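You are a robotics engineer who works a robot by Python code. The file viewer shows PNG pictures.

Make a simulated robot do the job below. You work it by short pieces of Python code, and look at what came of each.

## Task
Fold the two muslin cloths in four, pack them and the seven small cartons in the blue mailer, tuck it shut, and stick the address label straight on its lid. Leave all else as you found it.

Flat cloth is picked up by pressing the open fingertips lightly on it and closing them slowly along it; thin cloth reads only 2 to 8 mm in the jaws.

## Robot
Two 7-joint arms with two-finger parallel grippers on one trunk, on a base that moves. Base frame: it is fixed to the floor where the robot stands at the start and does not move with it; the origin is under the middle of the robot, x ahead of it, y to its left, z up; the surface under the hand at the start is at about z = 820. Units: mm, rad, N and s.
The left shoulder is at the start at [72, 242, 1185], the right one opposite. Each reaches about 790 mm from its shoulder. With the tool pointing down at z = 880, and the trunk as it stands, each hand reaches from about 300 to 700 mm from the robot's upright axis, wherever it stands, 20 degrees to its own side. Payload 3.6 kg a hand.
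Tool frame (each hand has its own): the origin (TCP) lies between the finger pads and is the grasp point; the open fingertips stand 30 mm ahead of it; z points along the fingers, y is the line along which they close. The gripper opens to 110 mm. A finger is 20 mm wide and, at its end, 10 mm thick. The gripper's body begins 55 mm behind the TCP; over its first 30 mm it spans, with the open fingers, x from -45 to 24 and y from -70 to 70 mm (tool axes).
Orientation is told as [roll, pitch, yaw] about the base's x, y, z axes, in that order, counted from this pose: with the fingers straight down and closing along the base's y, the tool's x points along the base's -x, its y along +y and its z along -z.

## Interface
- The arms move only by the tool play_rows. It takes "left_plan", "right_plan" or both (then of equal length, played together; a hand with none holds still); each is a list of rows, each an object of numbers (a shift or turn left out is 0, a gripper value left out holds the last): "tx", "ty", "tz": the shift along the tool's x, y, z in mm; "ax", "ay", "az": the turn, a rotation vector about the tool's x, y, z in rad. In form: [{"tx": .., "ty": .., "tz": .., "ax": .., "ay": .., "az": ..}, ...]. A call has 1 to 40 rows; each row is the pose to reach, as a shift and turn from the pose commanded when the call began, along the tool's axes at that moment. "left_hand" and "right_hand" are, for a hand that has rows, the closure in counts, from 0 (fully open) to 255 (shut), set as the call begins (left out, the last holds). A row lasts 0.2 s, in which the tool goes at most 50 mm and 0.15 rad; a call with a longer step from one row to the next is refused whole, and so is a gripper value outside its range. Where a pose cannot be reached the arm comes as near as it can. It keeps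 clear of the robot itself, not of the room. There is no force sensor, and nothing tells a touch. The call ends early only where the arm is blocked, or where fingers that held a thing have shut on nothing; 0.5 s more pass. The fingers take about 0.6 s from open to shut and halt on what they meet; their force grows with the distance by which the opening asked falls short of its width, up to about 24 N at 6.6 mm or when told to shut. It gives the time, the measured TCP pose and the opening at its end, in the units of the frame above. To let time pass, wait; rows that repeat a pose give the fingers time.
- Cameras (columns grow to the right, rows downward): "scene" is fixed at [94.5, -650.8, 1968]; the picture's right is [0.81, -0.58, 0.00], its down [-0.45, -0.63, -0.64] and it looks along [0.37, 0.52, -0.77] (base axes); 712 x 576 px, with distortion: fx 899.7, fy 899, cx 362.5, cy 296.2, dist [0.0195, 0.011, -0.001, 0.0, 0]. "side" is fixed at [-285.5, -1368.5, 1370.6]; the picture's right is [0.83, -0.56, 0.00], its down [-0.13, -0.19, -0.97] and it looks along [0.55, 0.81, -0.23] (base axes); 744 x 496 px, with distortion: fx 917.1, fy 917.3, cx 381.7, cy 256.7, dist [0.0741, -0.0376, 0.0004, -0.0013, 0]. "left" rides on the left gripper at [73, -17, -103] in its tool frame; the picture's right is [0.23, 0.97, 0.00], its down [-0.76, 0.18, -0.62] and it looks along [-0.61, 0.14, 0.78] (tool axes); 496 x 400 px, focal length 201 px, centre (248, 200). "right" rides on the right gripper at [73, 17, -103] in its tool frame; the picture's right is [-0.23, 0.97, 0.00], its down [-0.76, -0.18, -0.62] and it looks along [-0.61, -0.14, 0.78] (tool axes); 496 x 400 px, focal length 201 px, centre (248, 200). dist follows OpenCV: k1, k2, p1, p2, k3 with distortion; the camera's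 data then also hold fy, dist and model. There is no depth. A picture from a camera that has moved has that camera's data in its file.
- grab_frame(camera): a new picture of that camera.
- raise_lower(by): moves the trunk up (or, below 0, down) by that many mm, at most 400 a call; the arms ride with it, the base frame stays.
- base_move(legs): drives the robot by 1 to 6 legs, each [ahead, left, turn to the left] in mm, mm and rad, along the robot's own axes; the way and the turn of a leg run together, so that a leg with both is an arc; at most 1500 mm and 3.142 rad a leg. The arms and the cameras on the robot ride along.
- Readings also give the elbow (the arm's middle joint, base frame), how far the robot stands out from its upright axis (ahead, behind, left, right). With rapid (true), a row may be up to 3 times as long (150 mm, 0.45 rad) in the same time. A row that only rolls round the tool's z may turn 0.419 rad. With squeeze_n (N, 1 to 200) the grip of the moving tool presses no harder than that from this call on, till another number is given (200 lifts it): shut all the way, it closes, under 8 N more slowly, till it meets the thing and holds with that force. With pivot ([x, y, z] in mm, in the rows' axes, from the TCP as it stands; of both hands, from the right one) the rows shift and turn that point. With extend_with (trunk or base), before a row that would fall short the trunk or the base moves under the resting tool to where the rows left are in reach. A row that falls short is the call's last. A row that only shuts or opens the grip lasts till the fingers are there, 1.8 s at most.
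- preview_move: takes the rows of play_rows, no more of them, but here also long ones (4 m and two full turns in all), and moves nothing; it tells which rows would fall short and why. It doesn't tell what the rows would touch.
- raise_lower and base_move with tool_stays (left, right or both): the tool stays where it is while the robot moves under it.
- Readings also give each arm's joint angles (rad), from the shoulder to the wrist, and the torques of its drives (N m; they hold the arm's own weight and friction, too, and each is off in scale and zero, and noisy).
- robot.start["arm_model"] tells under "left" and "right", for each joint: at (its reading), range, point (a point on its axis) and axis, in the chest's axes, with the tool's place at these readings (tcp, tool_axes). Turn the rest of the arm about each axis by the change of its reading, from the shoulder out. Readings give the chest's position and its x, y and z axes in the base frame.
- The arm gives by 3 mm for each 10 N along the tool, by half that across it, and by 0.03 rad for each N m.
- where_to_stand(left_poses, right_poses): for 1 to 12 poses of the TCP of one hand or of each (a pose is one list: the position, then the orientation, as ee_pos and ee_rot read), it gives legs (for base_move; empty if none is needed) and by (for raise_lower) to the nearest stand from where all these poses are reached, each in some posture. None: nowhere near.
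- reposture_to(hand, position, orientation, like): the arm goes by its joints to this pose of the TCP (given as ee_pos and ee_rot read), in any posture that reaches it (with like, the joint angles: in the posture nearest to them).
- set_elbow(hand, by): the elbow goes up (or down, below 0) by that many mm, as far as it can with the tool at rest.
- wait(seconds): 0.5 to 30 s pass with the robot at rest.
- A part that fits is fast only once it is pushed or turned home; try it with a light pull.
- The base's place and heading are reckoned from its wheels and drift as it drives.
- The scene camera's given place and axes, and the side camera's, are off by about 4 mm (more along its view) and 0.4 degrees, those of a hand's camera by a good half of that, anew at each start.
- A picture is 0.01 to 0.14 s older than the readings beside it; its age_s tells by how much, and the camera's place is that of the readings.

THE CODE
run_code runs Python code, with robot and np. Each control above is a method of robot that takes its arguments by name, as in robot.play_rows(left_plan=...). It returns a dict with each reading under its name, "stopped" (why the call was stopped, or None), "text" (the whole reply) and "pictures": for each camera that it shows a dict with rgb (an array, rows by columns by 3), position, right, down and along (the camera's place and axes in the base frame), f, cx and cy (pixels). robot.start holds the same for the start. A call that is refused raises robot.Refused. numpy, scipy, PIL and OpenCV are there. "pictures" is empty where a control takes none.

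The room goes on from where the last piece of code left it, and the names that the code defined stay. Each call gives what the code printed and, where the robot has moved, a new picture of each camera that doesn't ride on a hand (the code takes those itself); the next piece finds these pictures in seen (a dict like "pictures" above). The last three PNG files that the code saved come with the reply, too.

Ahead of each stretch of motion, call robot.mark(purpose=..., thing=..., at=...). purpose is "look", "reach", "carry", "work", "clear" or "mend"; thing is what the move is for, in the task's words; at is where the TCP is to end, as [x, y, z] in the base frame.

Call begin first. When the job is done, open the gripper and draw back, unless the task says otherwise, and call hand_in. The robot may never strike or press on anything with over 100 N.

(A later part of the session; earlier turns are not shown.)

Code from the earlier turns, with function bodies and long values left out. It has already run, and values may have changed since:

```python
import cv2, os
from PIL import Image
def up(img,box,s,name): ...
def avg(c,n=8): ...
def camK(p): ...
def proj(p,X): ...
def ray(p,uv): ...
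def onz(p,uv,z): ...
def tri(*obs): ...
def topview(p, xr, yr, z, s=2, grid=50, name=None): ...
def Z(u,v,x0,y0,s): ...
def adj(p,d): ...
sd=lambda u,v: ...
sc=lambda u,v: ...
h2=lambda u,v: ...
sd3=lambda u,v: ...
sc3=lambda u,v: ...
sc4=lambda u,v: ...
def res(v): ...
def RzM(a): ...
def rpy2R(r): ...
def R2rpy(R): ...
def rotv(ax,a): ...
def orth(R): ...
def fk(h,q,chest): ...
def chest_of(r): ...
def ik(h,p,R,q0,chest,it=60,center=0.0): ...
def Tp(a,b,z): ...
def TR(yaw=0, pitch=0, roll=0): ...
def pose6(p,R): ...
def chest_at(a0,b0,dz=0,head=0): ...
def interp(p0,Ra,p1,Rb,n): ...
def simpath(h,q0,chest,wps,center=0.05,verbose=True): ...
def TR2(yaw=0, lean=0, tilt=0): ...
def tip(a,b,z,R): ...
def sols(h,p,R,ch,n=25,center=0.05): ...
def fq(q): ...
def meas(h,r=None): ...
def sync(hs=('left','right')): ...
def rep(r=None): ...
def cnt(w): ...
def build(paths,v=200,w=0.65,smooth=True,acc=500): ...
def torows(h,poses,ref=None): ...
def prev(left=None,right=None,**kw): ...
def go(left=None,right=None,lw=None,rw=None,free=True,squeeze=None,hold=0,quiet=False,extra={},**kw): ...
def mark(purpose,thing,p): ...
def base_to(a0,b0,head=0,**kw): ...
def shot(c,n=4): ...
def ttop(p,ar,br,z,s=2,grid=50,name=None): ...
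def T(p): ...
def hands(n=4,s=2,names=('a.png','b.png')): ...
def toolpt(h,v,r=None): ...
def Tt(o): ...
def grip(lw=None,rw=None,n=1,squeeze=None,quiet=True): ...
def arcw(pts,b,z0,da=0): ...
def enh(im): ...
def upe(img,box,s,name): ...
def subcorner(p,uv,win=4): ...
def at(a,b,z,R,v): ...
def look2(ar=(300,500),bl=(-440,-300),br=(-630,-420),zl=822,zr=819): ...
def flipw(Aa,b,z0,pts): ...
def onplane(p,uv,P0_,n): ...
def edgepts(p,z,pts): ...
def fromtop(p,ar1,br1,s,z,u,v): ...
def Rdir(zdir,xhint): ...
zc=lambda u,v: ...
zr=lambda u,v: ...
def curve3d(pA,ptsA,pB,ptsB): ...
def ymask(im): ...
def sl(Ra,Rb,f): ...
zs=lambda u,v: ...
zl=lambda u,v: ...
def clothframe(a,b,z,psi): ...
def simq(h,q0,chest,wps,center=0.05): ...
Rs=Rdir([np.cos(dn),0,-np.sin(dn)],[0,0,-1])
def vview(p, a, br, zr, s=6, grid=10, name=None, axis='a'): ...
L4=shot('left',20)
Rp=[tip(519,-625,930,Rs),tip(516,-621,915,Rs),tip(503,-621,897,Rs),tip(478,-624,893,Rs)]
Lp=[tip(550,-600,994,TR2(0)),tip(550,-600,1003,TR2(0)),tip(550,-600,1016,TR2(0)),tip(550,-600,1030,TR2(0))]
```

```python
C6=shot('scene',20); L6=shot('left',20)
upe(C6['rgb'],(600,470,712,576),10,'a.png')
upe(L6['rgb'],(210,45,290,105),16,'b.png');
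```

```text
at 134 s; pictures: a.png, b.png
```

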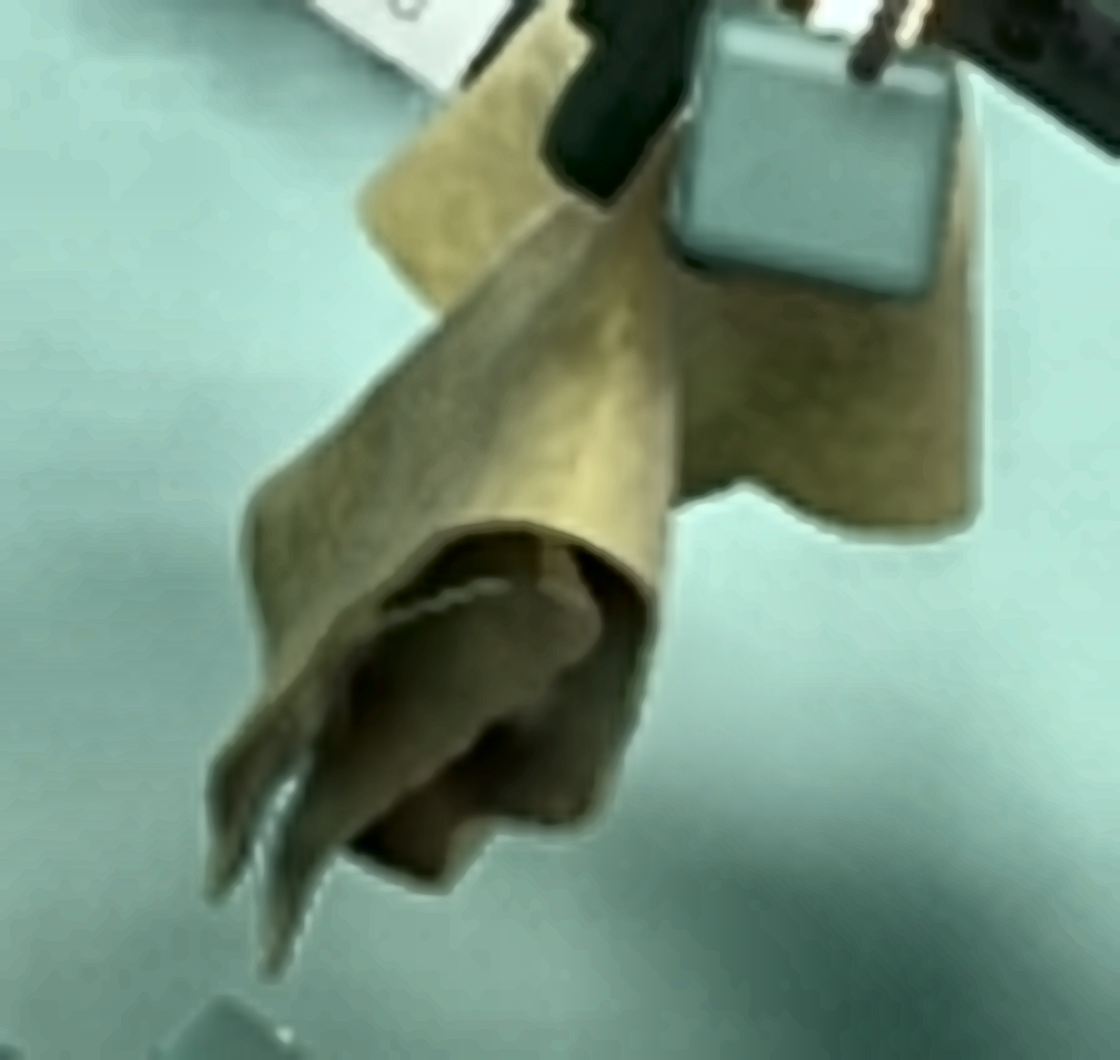

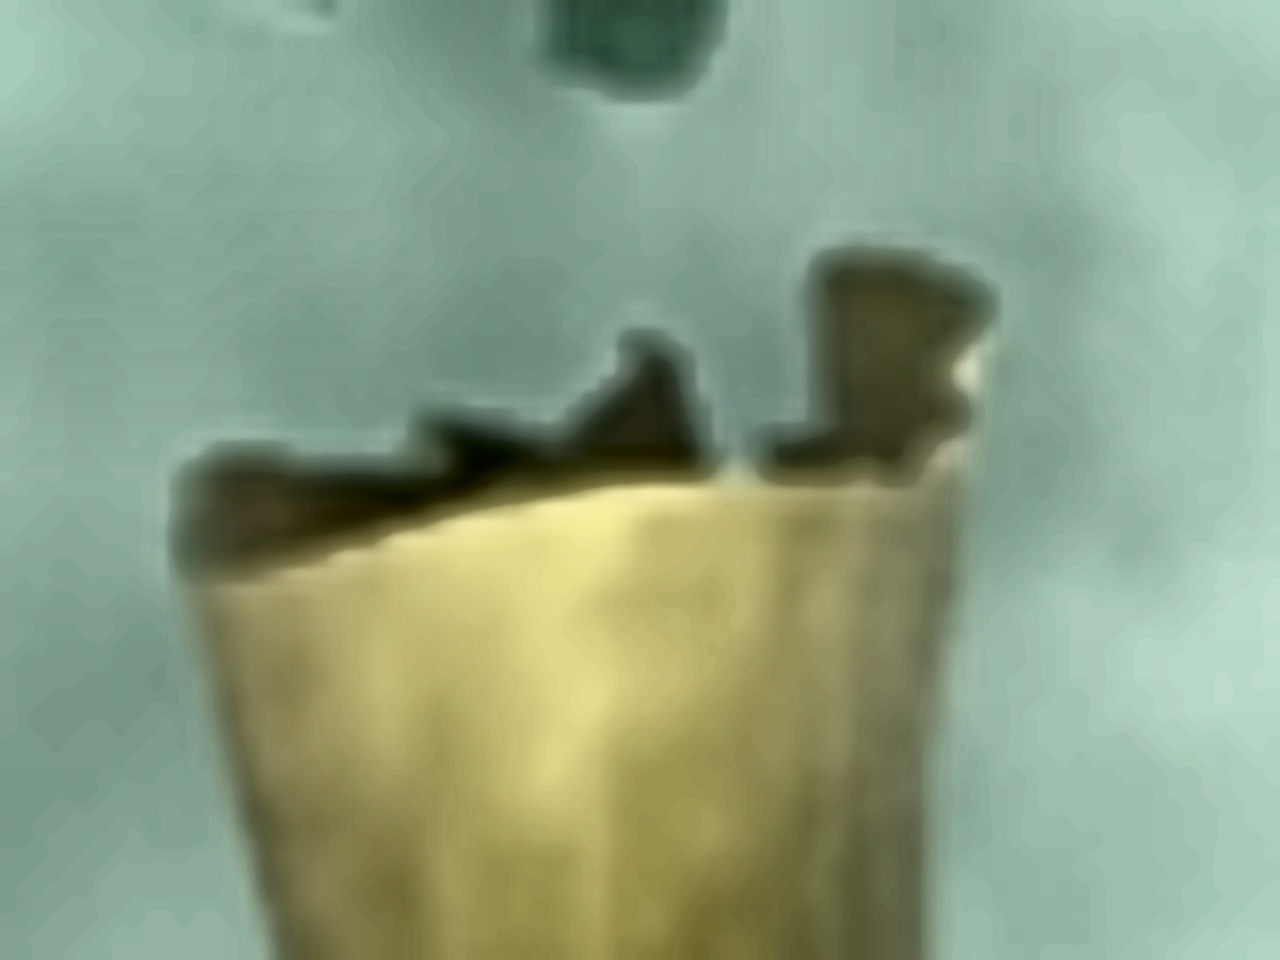

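```python
Rrest=TR2(-45)
Rp=[tip(455,-680,895,sl(Rs,Rrest,.15)),tip(430,-800,930,sl(Rs,Rrest,.65)),tip(420,-930,975,Rrest)]
if prev(right=Rp,v=220):
    mark('clear','yellow muslin cloth',Rp[-1][0])
    go(right=Rp,rw=30,v=220)
    S7=shot('side',20)
    upe(S7['rgb'],(520,270,630,390),10,'b.png')
```

```text
rows 11 | every row is in reach
t 136.9 stopped: None
left  tcp [ 550.3 -599.3 1060. ] tip [ 550.2 -599.4 1030. ] w 3.3 q  1.96 -0.01 -1.74  1.16  2.44 -1.83  1.72 elbow [ 405.4 -347.  1258. ] dev [0.3 0.7 0. ] [-0.2  0.1 -0.2]
right tcp [ 419.8 -929.8 1005.5] tip [ 419.8 -929.8  975.5] w 30.1 q  2.30  1.36 -2.19  2.13 -2.05  1.78 -2.18 elbow [  185.4 -1099.2  1221. ] dev [-0.2  0.2  0.5] [-0.1  0.1  0.2]
at 137 s; pictures: scene, side, b.png
```

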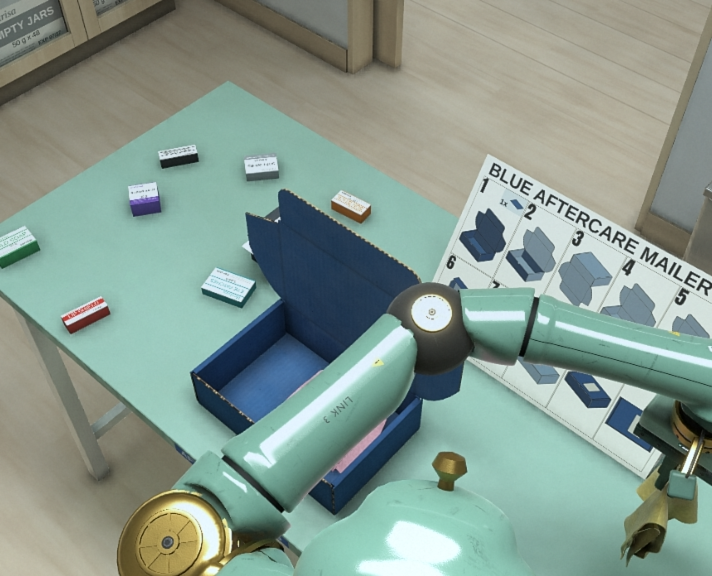

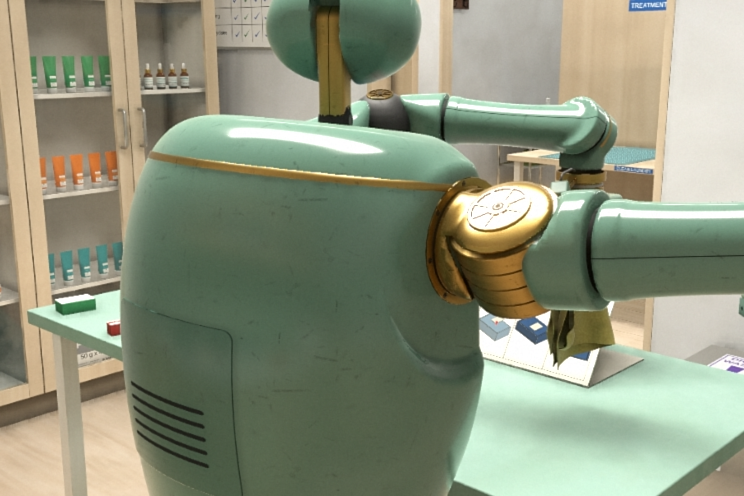

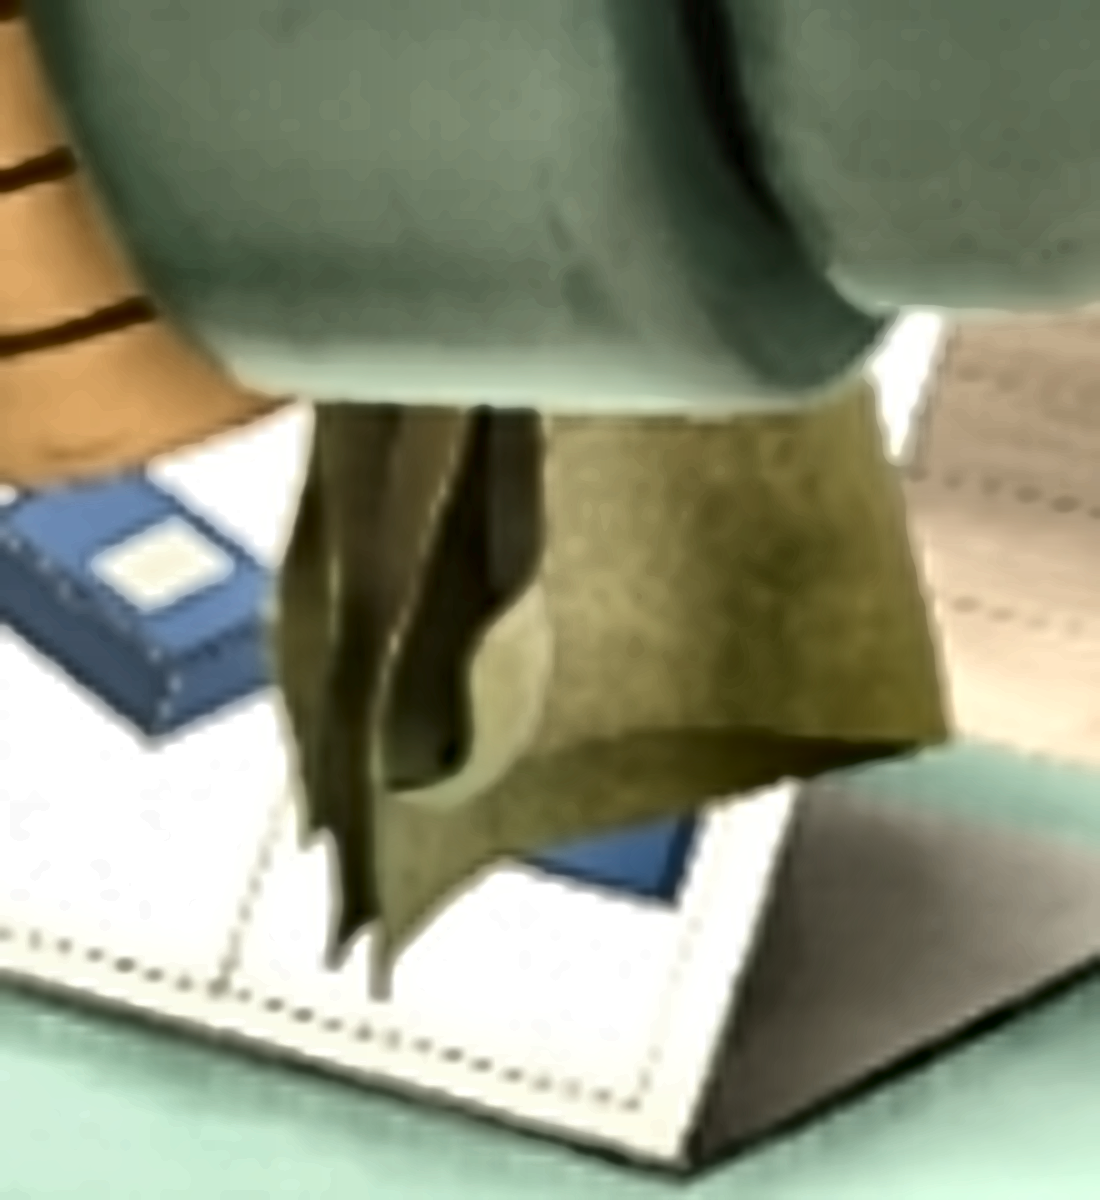

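```python
Lp=[tip(500,-500,1022,TR2(0)),tip(455,-390,1005,TR2(0)),tip(450,-310,982,TR2(0)),tip(451,-240,945,TR2(0,-8)),tip(452,-195,915,TR2(0,-16))]
Lp2=[tip(452,-155,895,TR2(0,-24)),tip(452,-133,868,TR2(0,-31)),tip(452,-122,852,TR2(0,-35))]
v=[170,170,140,110,90]
if prev(left=Lp+Lp2,v=v+[70,60,50]):
    mark('carry','yellow muslin cloth',Lp2[-1][0])
    go(left=Lp,v=v,free=False)
    E7={c:shot(c,6) for c in ['scene','left']}
    upe(E7['left']['rgb'],(0,0,496,280),3,'a.png'); upe(E7['scene']['rgb'],(180,280,480,530),5,'b.png')
```

```text
rows 27 | every row is in reach
t 141.2 stopped: None
left  tcp [ 451.6 -185.7  943.6] tip [ 451.6 -194.1  914.8] w 3.3 q  1.71  1.37 -1.75  1.90  2.19 -1.49  0.90 elbow [ 191.5  -15.6 1180.1] dev [-0.4  1.  -0.2] [-0.1 -0.   0.1]
right tcp [ 420.1 -929.6 1005.5] tip [ 420.1 -929.7  975.5] w 30.1 q  2.30  1.36 -2.19  2.13 -2.05  1.78 -2.18 elbow [  186.6 -1099.2  1221.1] dev [0.3 0.1 0. ] [-0.1 -0.1 -0.1]
at 142 s; pictures: scene, side, a.png, b.png
```

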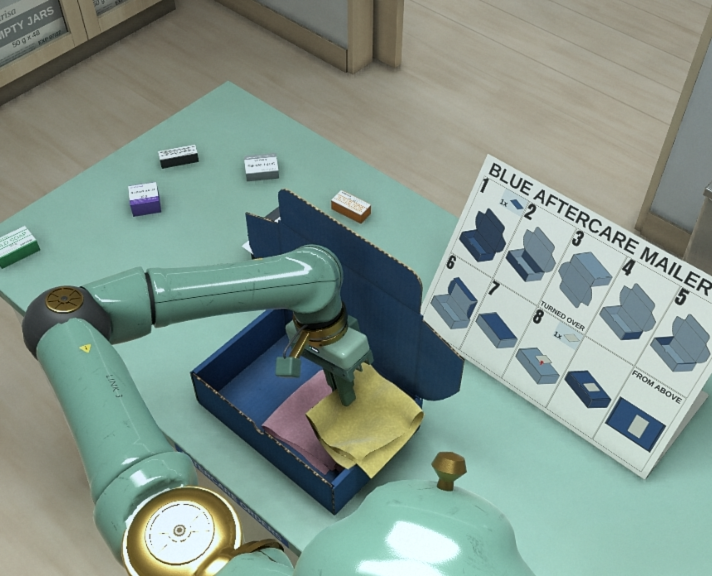

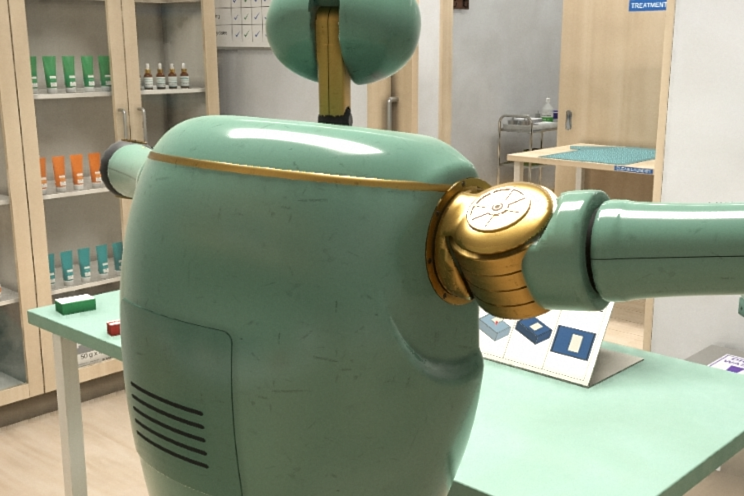

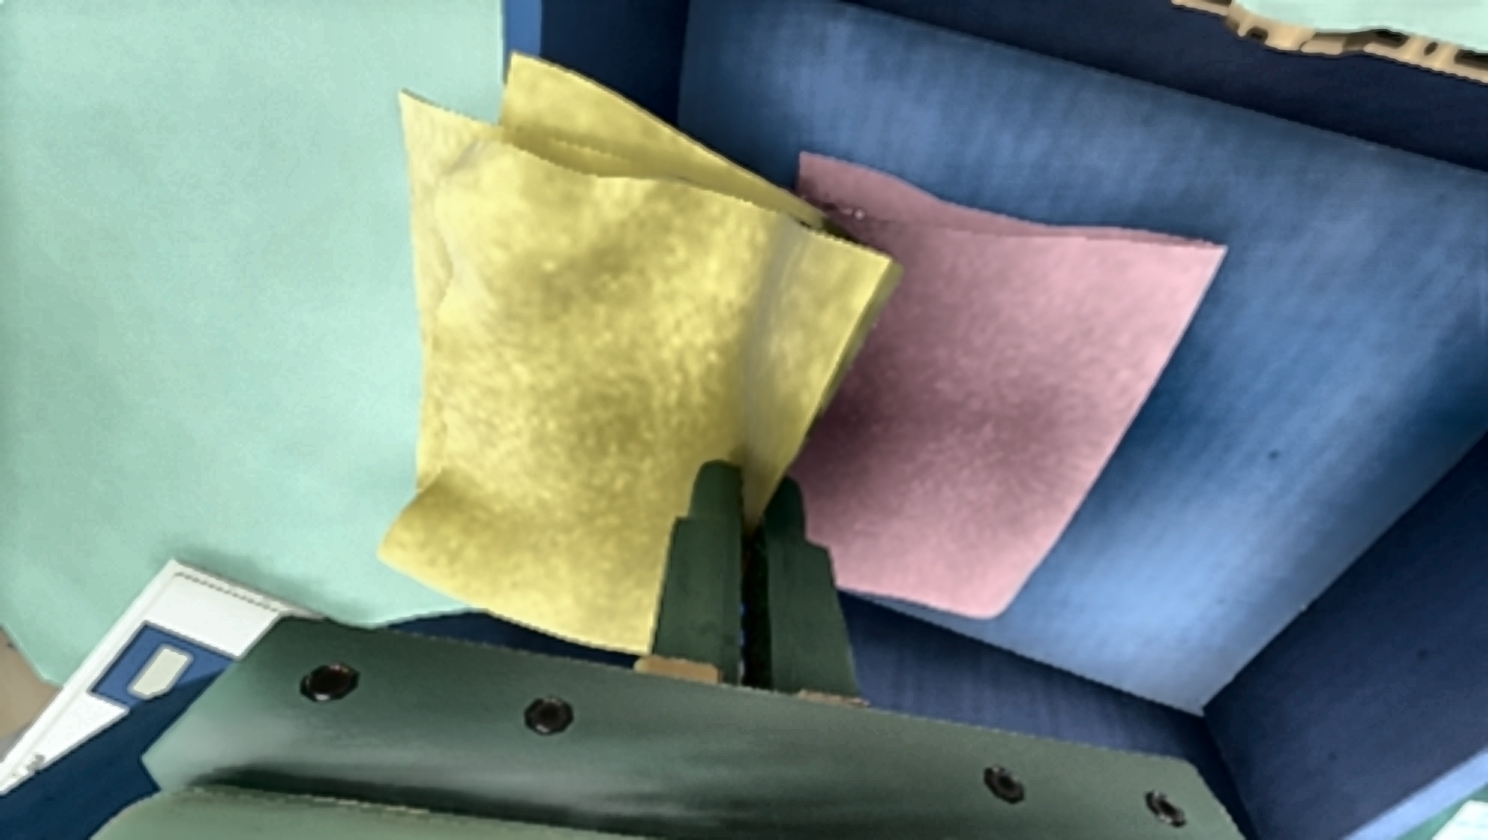

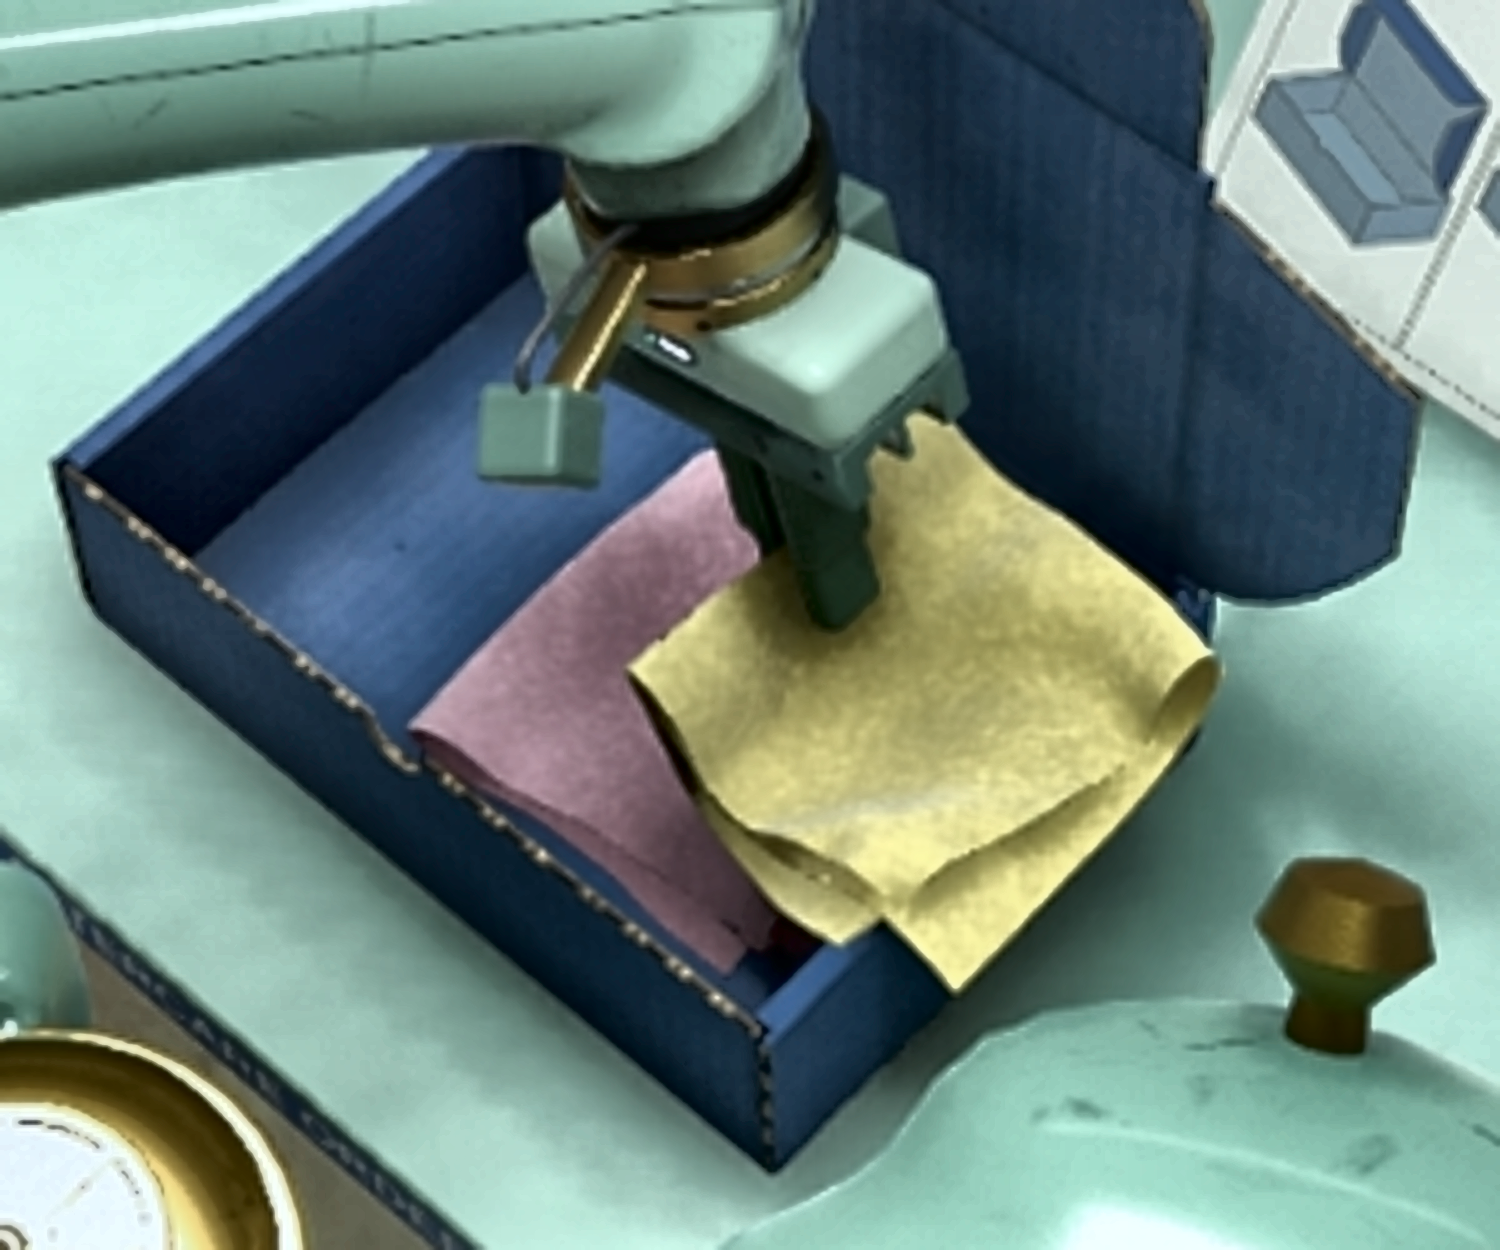

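```python
Lp2=[tip(452,-160,893,TR2(0,-23)),tip(452,-136,866,TR2(0,-30)),tip(452,-117,851,TR2(0,-34))]
if prev(left=Lp2,v=[80,65,50]):
    go(left=Lp2,v=[80,65,50],free=False)
    E8={c:shot(c,6) for c in ['scene','left']}
    upe(E8['left']['rgb'],(0,0,496,280),3,'a.png'); upe(E8['scene']['rgb'],(180,280,480,530),5,'b.png')
```

```text
rows 9 | every row is in reach
t 143.8 stopped: None
left  tcp [451.6 -99.6 876.2] tip [ 451.7 -116.4  851.3] w 3.3 q  1.45  1.36 -1.75  1.39  2.64 -1.41  0.16 elbow [ 189.3  -16.1 1157. ] dev [-0.4  0.6  0.3] [ 0.  -0.1  0.2]
right tcp [ 419.9 -929.5 1005.7] tip [ 419.9 -929.6  975.7] w 30.1 q  2.30  1.36 -2.19  2.13 -2.05  1.78 -2.18 elbow [  186.6 -1099.2  1221.1] dev [0.1 0.3 0.2] [-0.1 -0.1 -0.1]
at 144 s; pictures: scene, side, a.png, b.png
```

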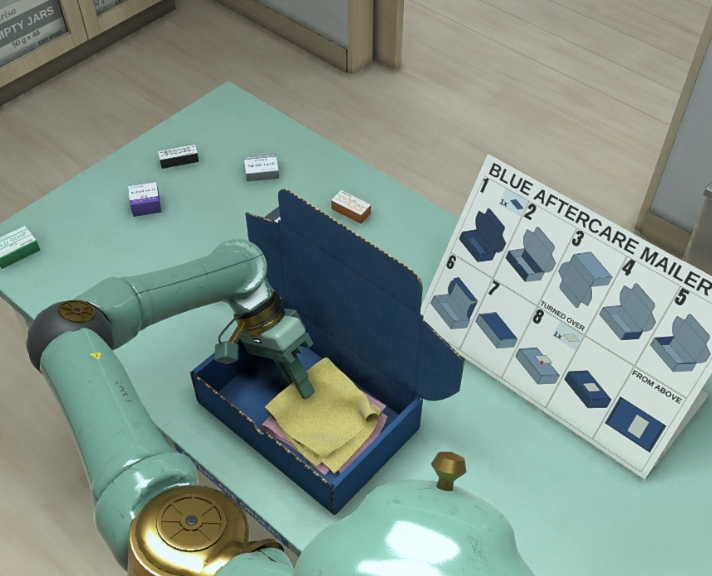

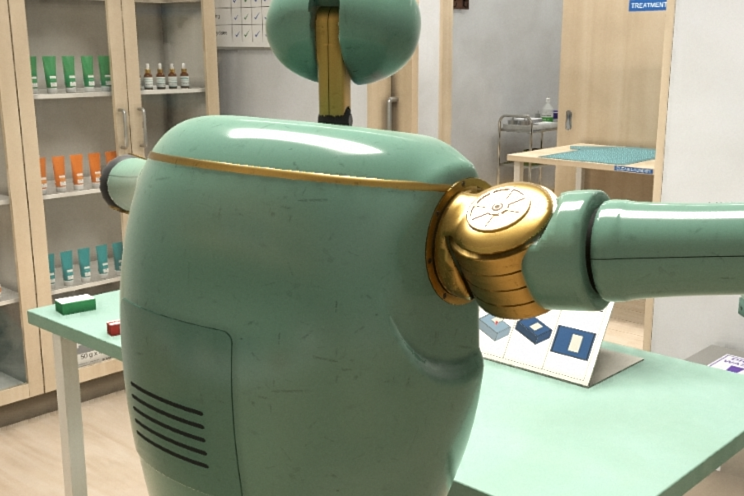

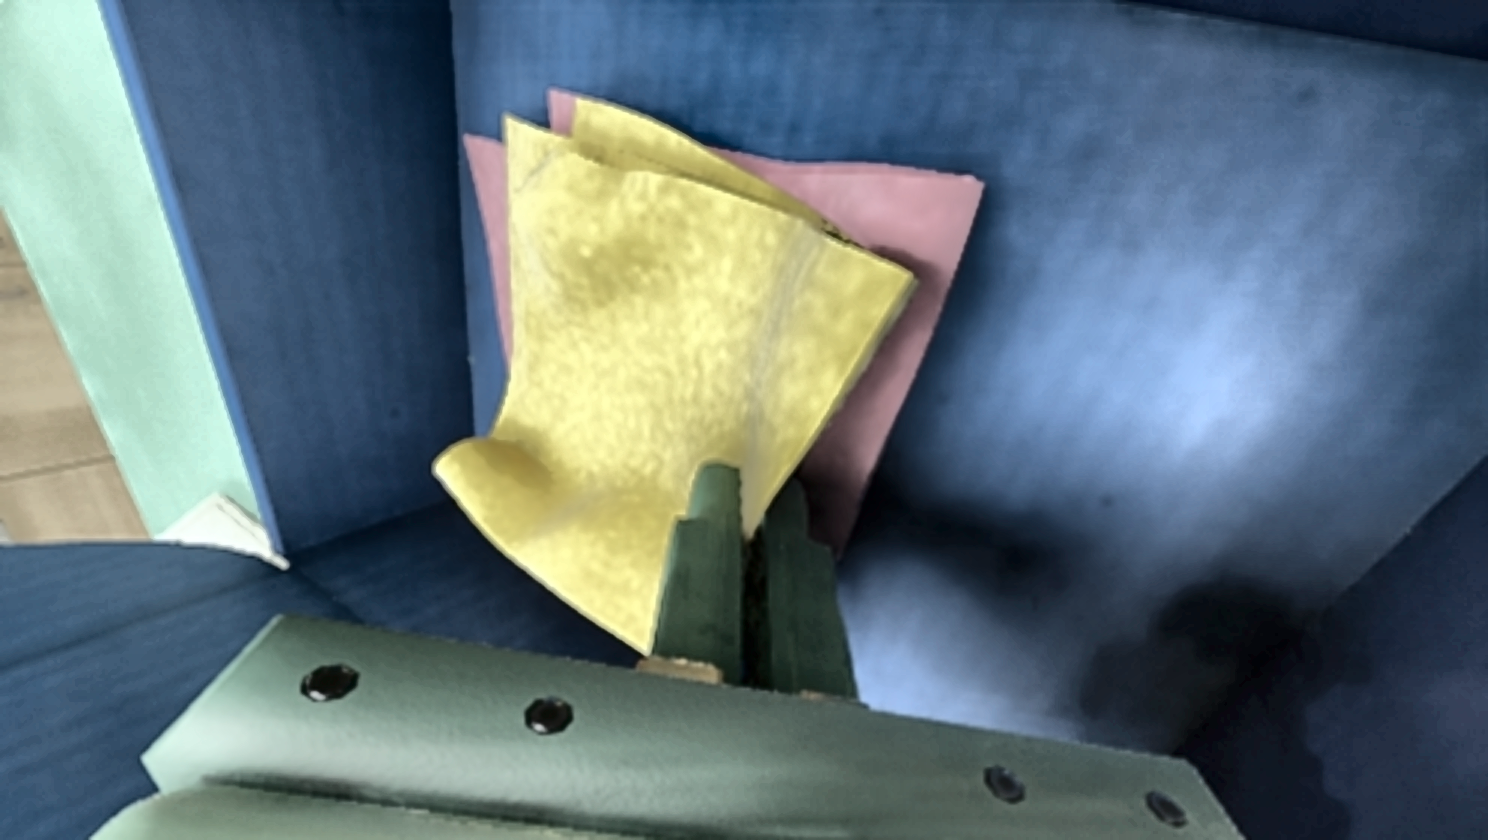

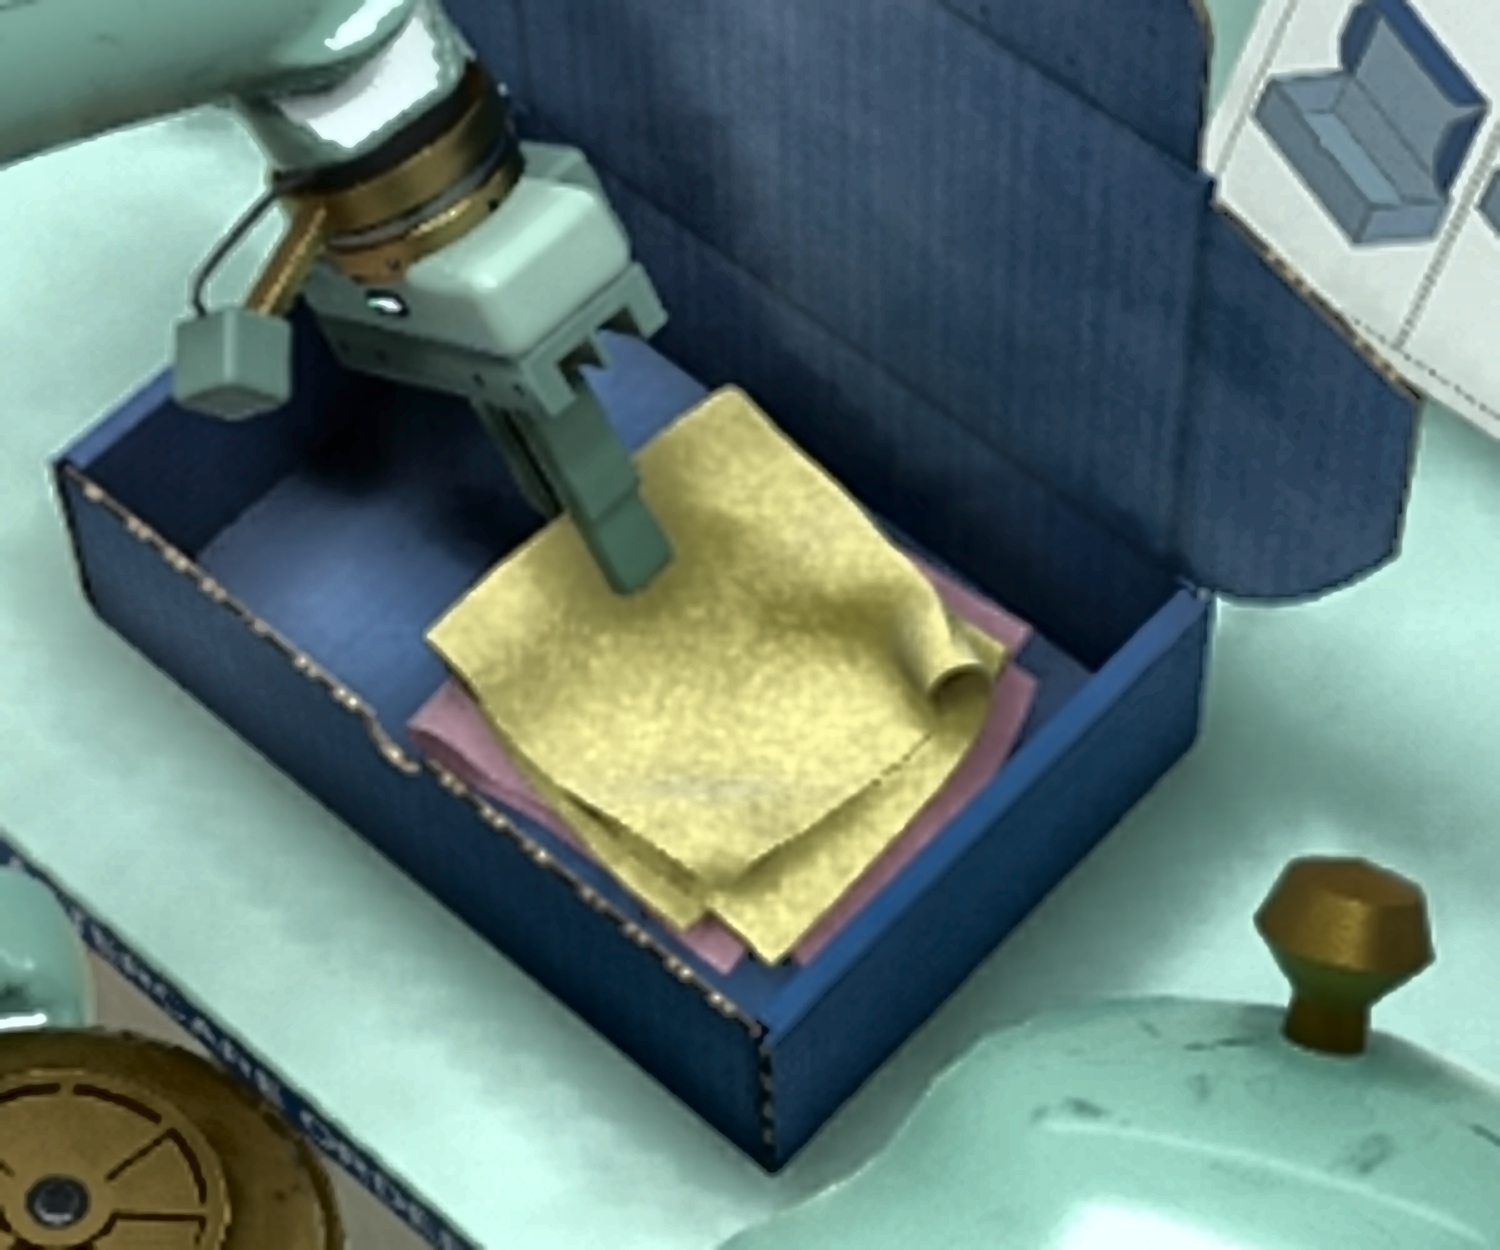

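```python
Lp=[tip(452,-105,865,TR2(0,-29)),tip(451,-88,882,TR2(0,-24)),tip(440,-72,935,TR2(0,-10)),tip(430,-70,965,TR2(0,0))]
if prev(left=Lp,v=[50,70,140,160]):
    mark('clear','yellow muslin cloth',Lp[-1][0])
    grip(lw=24,n=2,squeeze=200)
    go(left=Lp,v=[50,70,140,160])
    E9={c:shot(c,6) for c in ['scene','left']}
    upe(E9['left']['rgb'],(0,0,496,280),3,'a.png'); upe(E9['scene']['rgb'],(180,280,480,530),5,'b.png')
    ttop(E9['left'],(330,550),(-280,30),838,s=4,name='c.png')
```

```text
rows 8 | every row is in reach
t 144.5 w 24.2 30.1 None
t 146.5 stopped: None
left  tcp [429.6 -68.7 995.2] tip [429.6 -68.7 965.2] w 24.2 q  1.74  1.52 -1.59  1.84  2.18 -1.90  0.94 elbow [ 146.7   -5.3 1186.2] dev [-0.4  1.3  0.2] [ 0.  -0.1  0.1]
right tcp [ 420.  -929.4 1005.6] tip [ 420.  -929.5  975.6] w 30.1 q  2.30  1.36 -2.19  2.13 -2.05  1.78 -2.18 elbow [  186.6 -1099.2  1221.1] dev [0.2 0.4 0.1] [-0.2 -0.  -0. ]
at 147 s; pictures: scene, side, a.png, b.png, c.png
```

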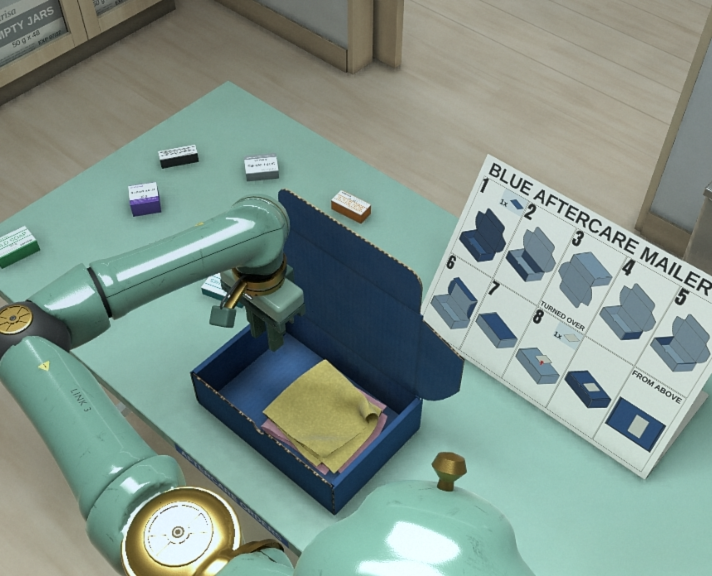

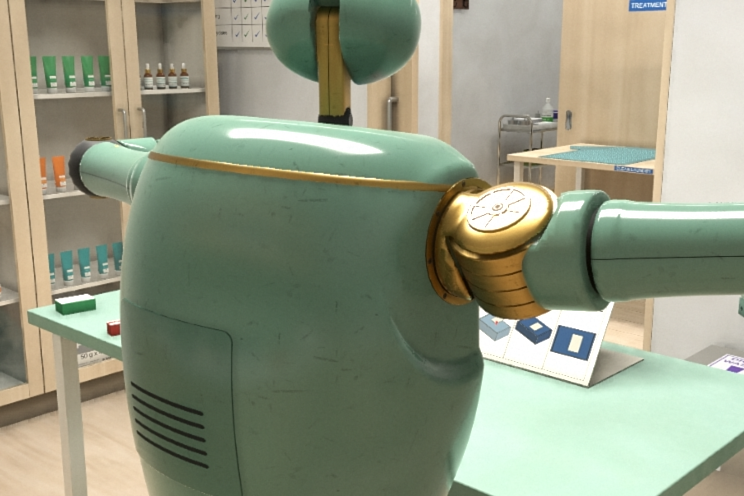

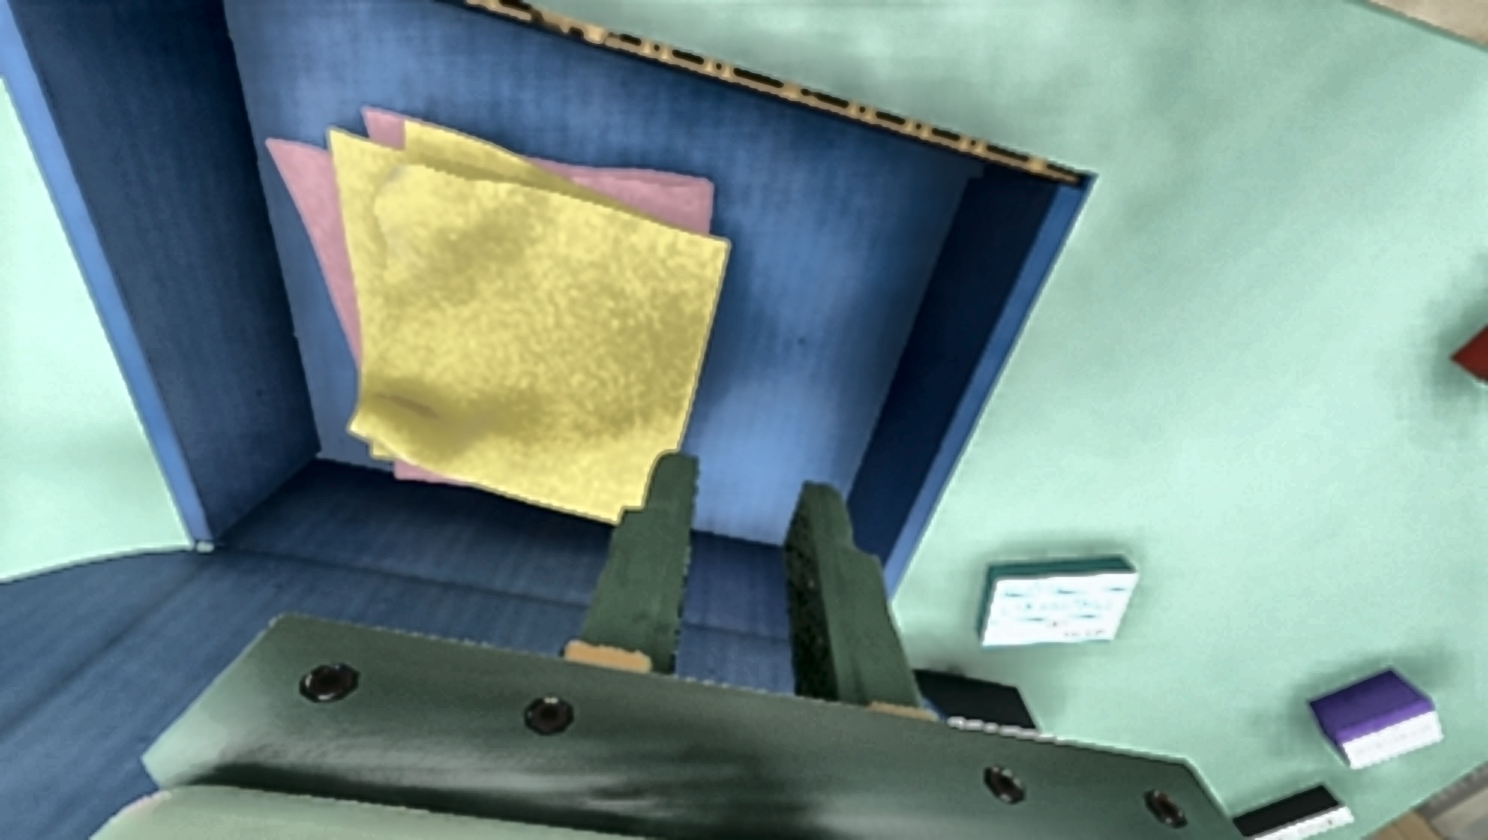

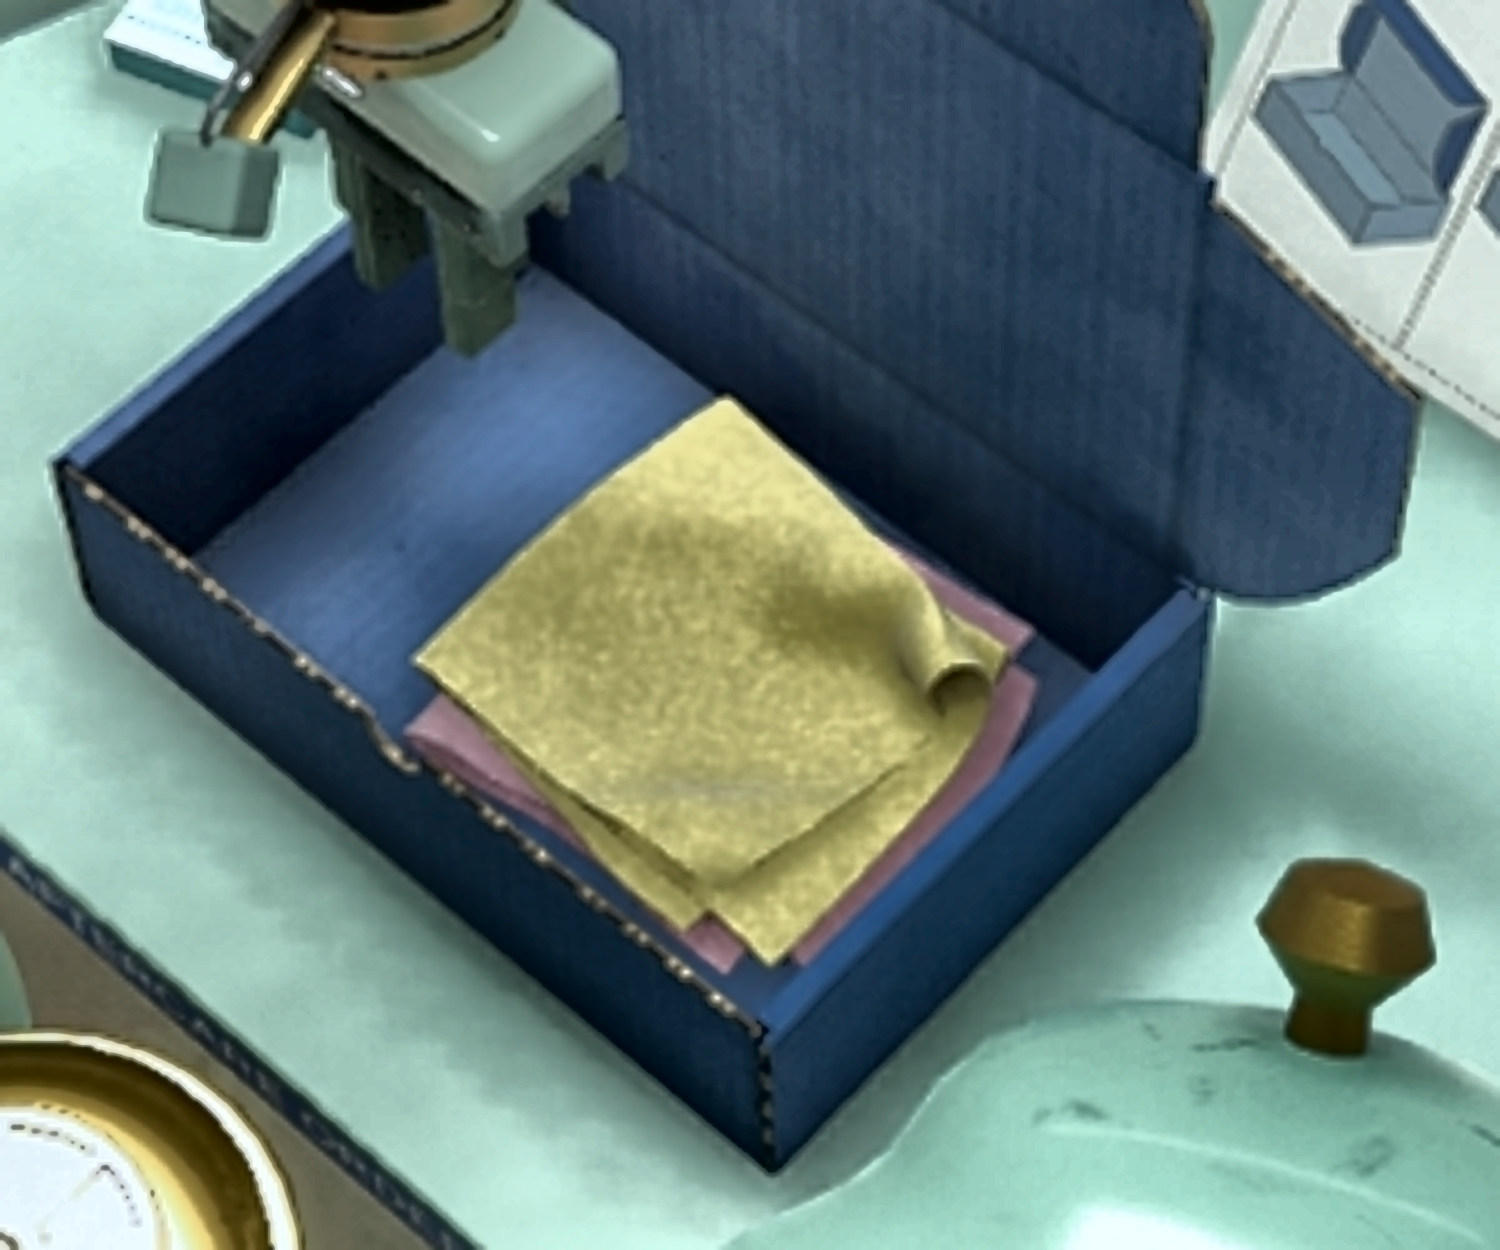

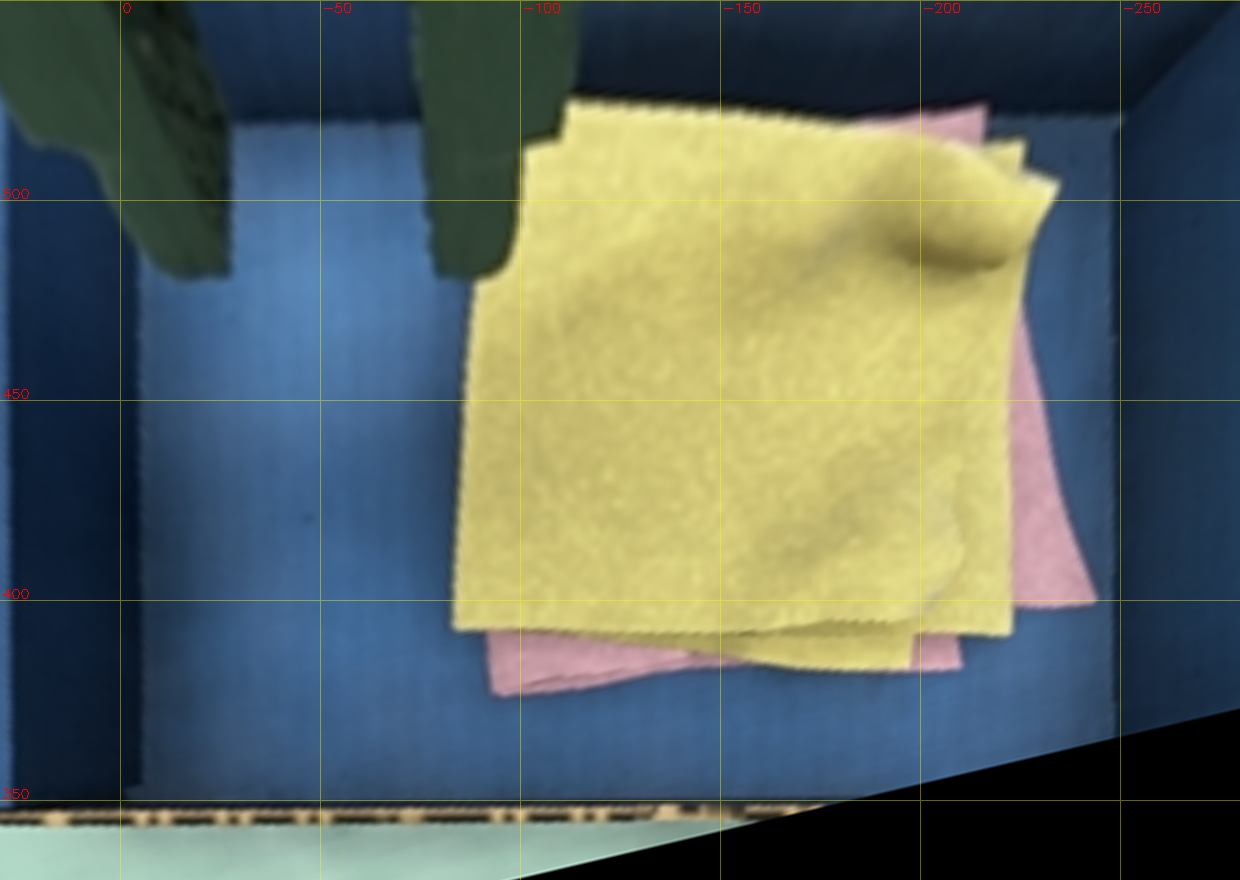

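```python
zl=lambda u,v: Z(u,v,0,0,3); zc=lambda u,v: Z(u,v,180,280,5)
for nm,l,c in [('spine near',(730,240),(414,660)),('inner corner',(330,129),(775,963)),('bottom corner',(405,121),(690,931)),('loop',(348,431),(975,668)),('pink spine near',(713,181),(403,733)),('box FL top',(1097,174),(52,463)),('box BR top',(200,548),(1212,597))]:
    print(nm,Tt(tri((E9['left'],zl(*l)),(E9['scene'],zc(*c)))))
CS=C6  # all seven cartons in view
boxes={'green':(0,215,50,275),'red':(52,285,120,345),'purple':(115,172,175,225),'black':(148,135,208,178),'grey':(232,145,290,190),'orange':(322,182,380,230),'teal':(192,258,264,316)}
tiles=[]
for k,(x0,y0,x1,y1) in boxes.items():
    im=cv2.resize(CS['rgb'][y0:y0+60,x0:x0+72],None,fx=8,fy=8,interpolation=cv2.INTER_CUBIC); cv2.putText(im,f'{k} {x0},{y0}',(4,16),0,.6,(255,0,0),2); tiles.append(im)
Image.fromarray(np.vstack([np.hstack(tiles[:2]),np.hstack(tiles[2:4])])).save('a.png')
Image.fromarray(np.vstack([np.hstack(tiles[4:6]),np.hstack([tiles[6],tiles[6]*0])])).save('b.png')
```

```text
spine near (array([391.1, -82.5, 837.6]), array([1.3, 1.3]))
inner corner (array([ 391.1, -225.4,  830.4]), array([1.5, 1.5]))
bottom corner (array([ 383. , -200.3,  829.2]), array([1.4, 1.4]))
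loop (array([ 485.4, -217.6,  866.6]), array([2.4, 2.4]))
pink spine near (array([375.6, -92.4, 826.6]), array([1.3, 1.3]))
box FL top (array([345.4,  12.4, 895.3]), array([1.2, 1.2]))
box BR top (array([ 531.7, -264.3,  898.6]), array([2.5, 2.5]))
at 147 s; pictures: a.png, b.png
```

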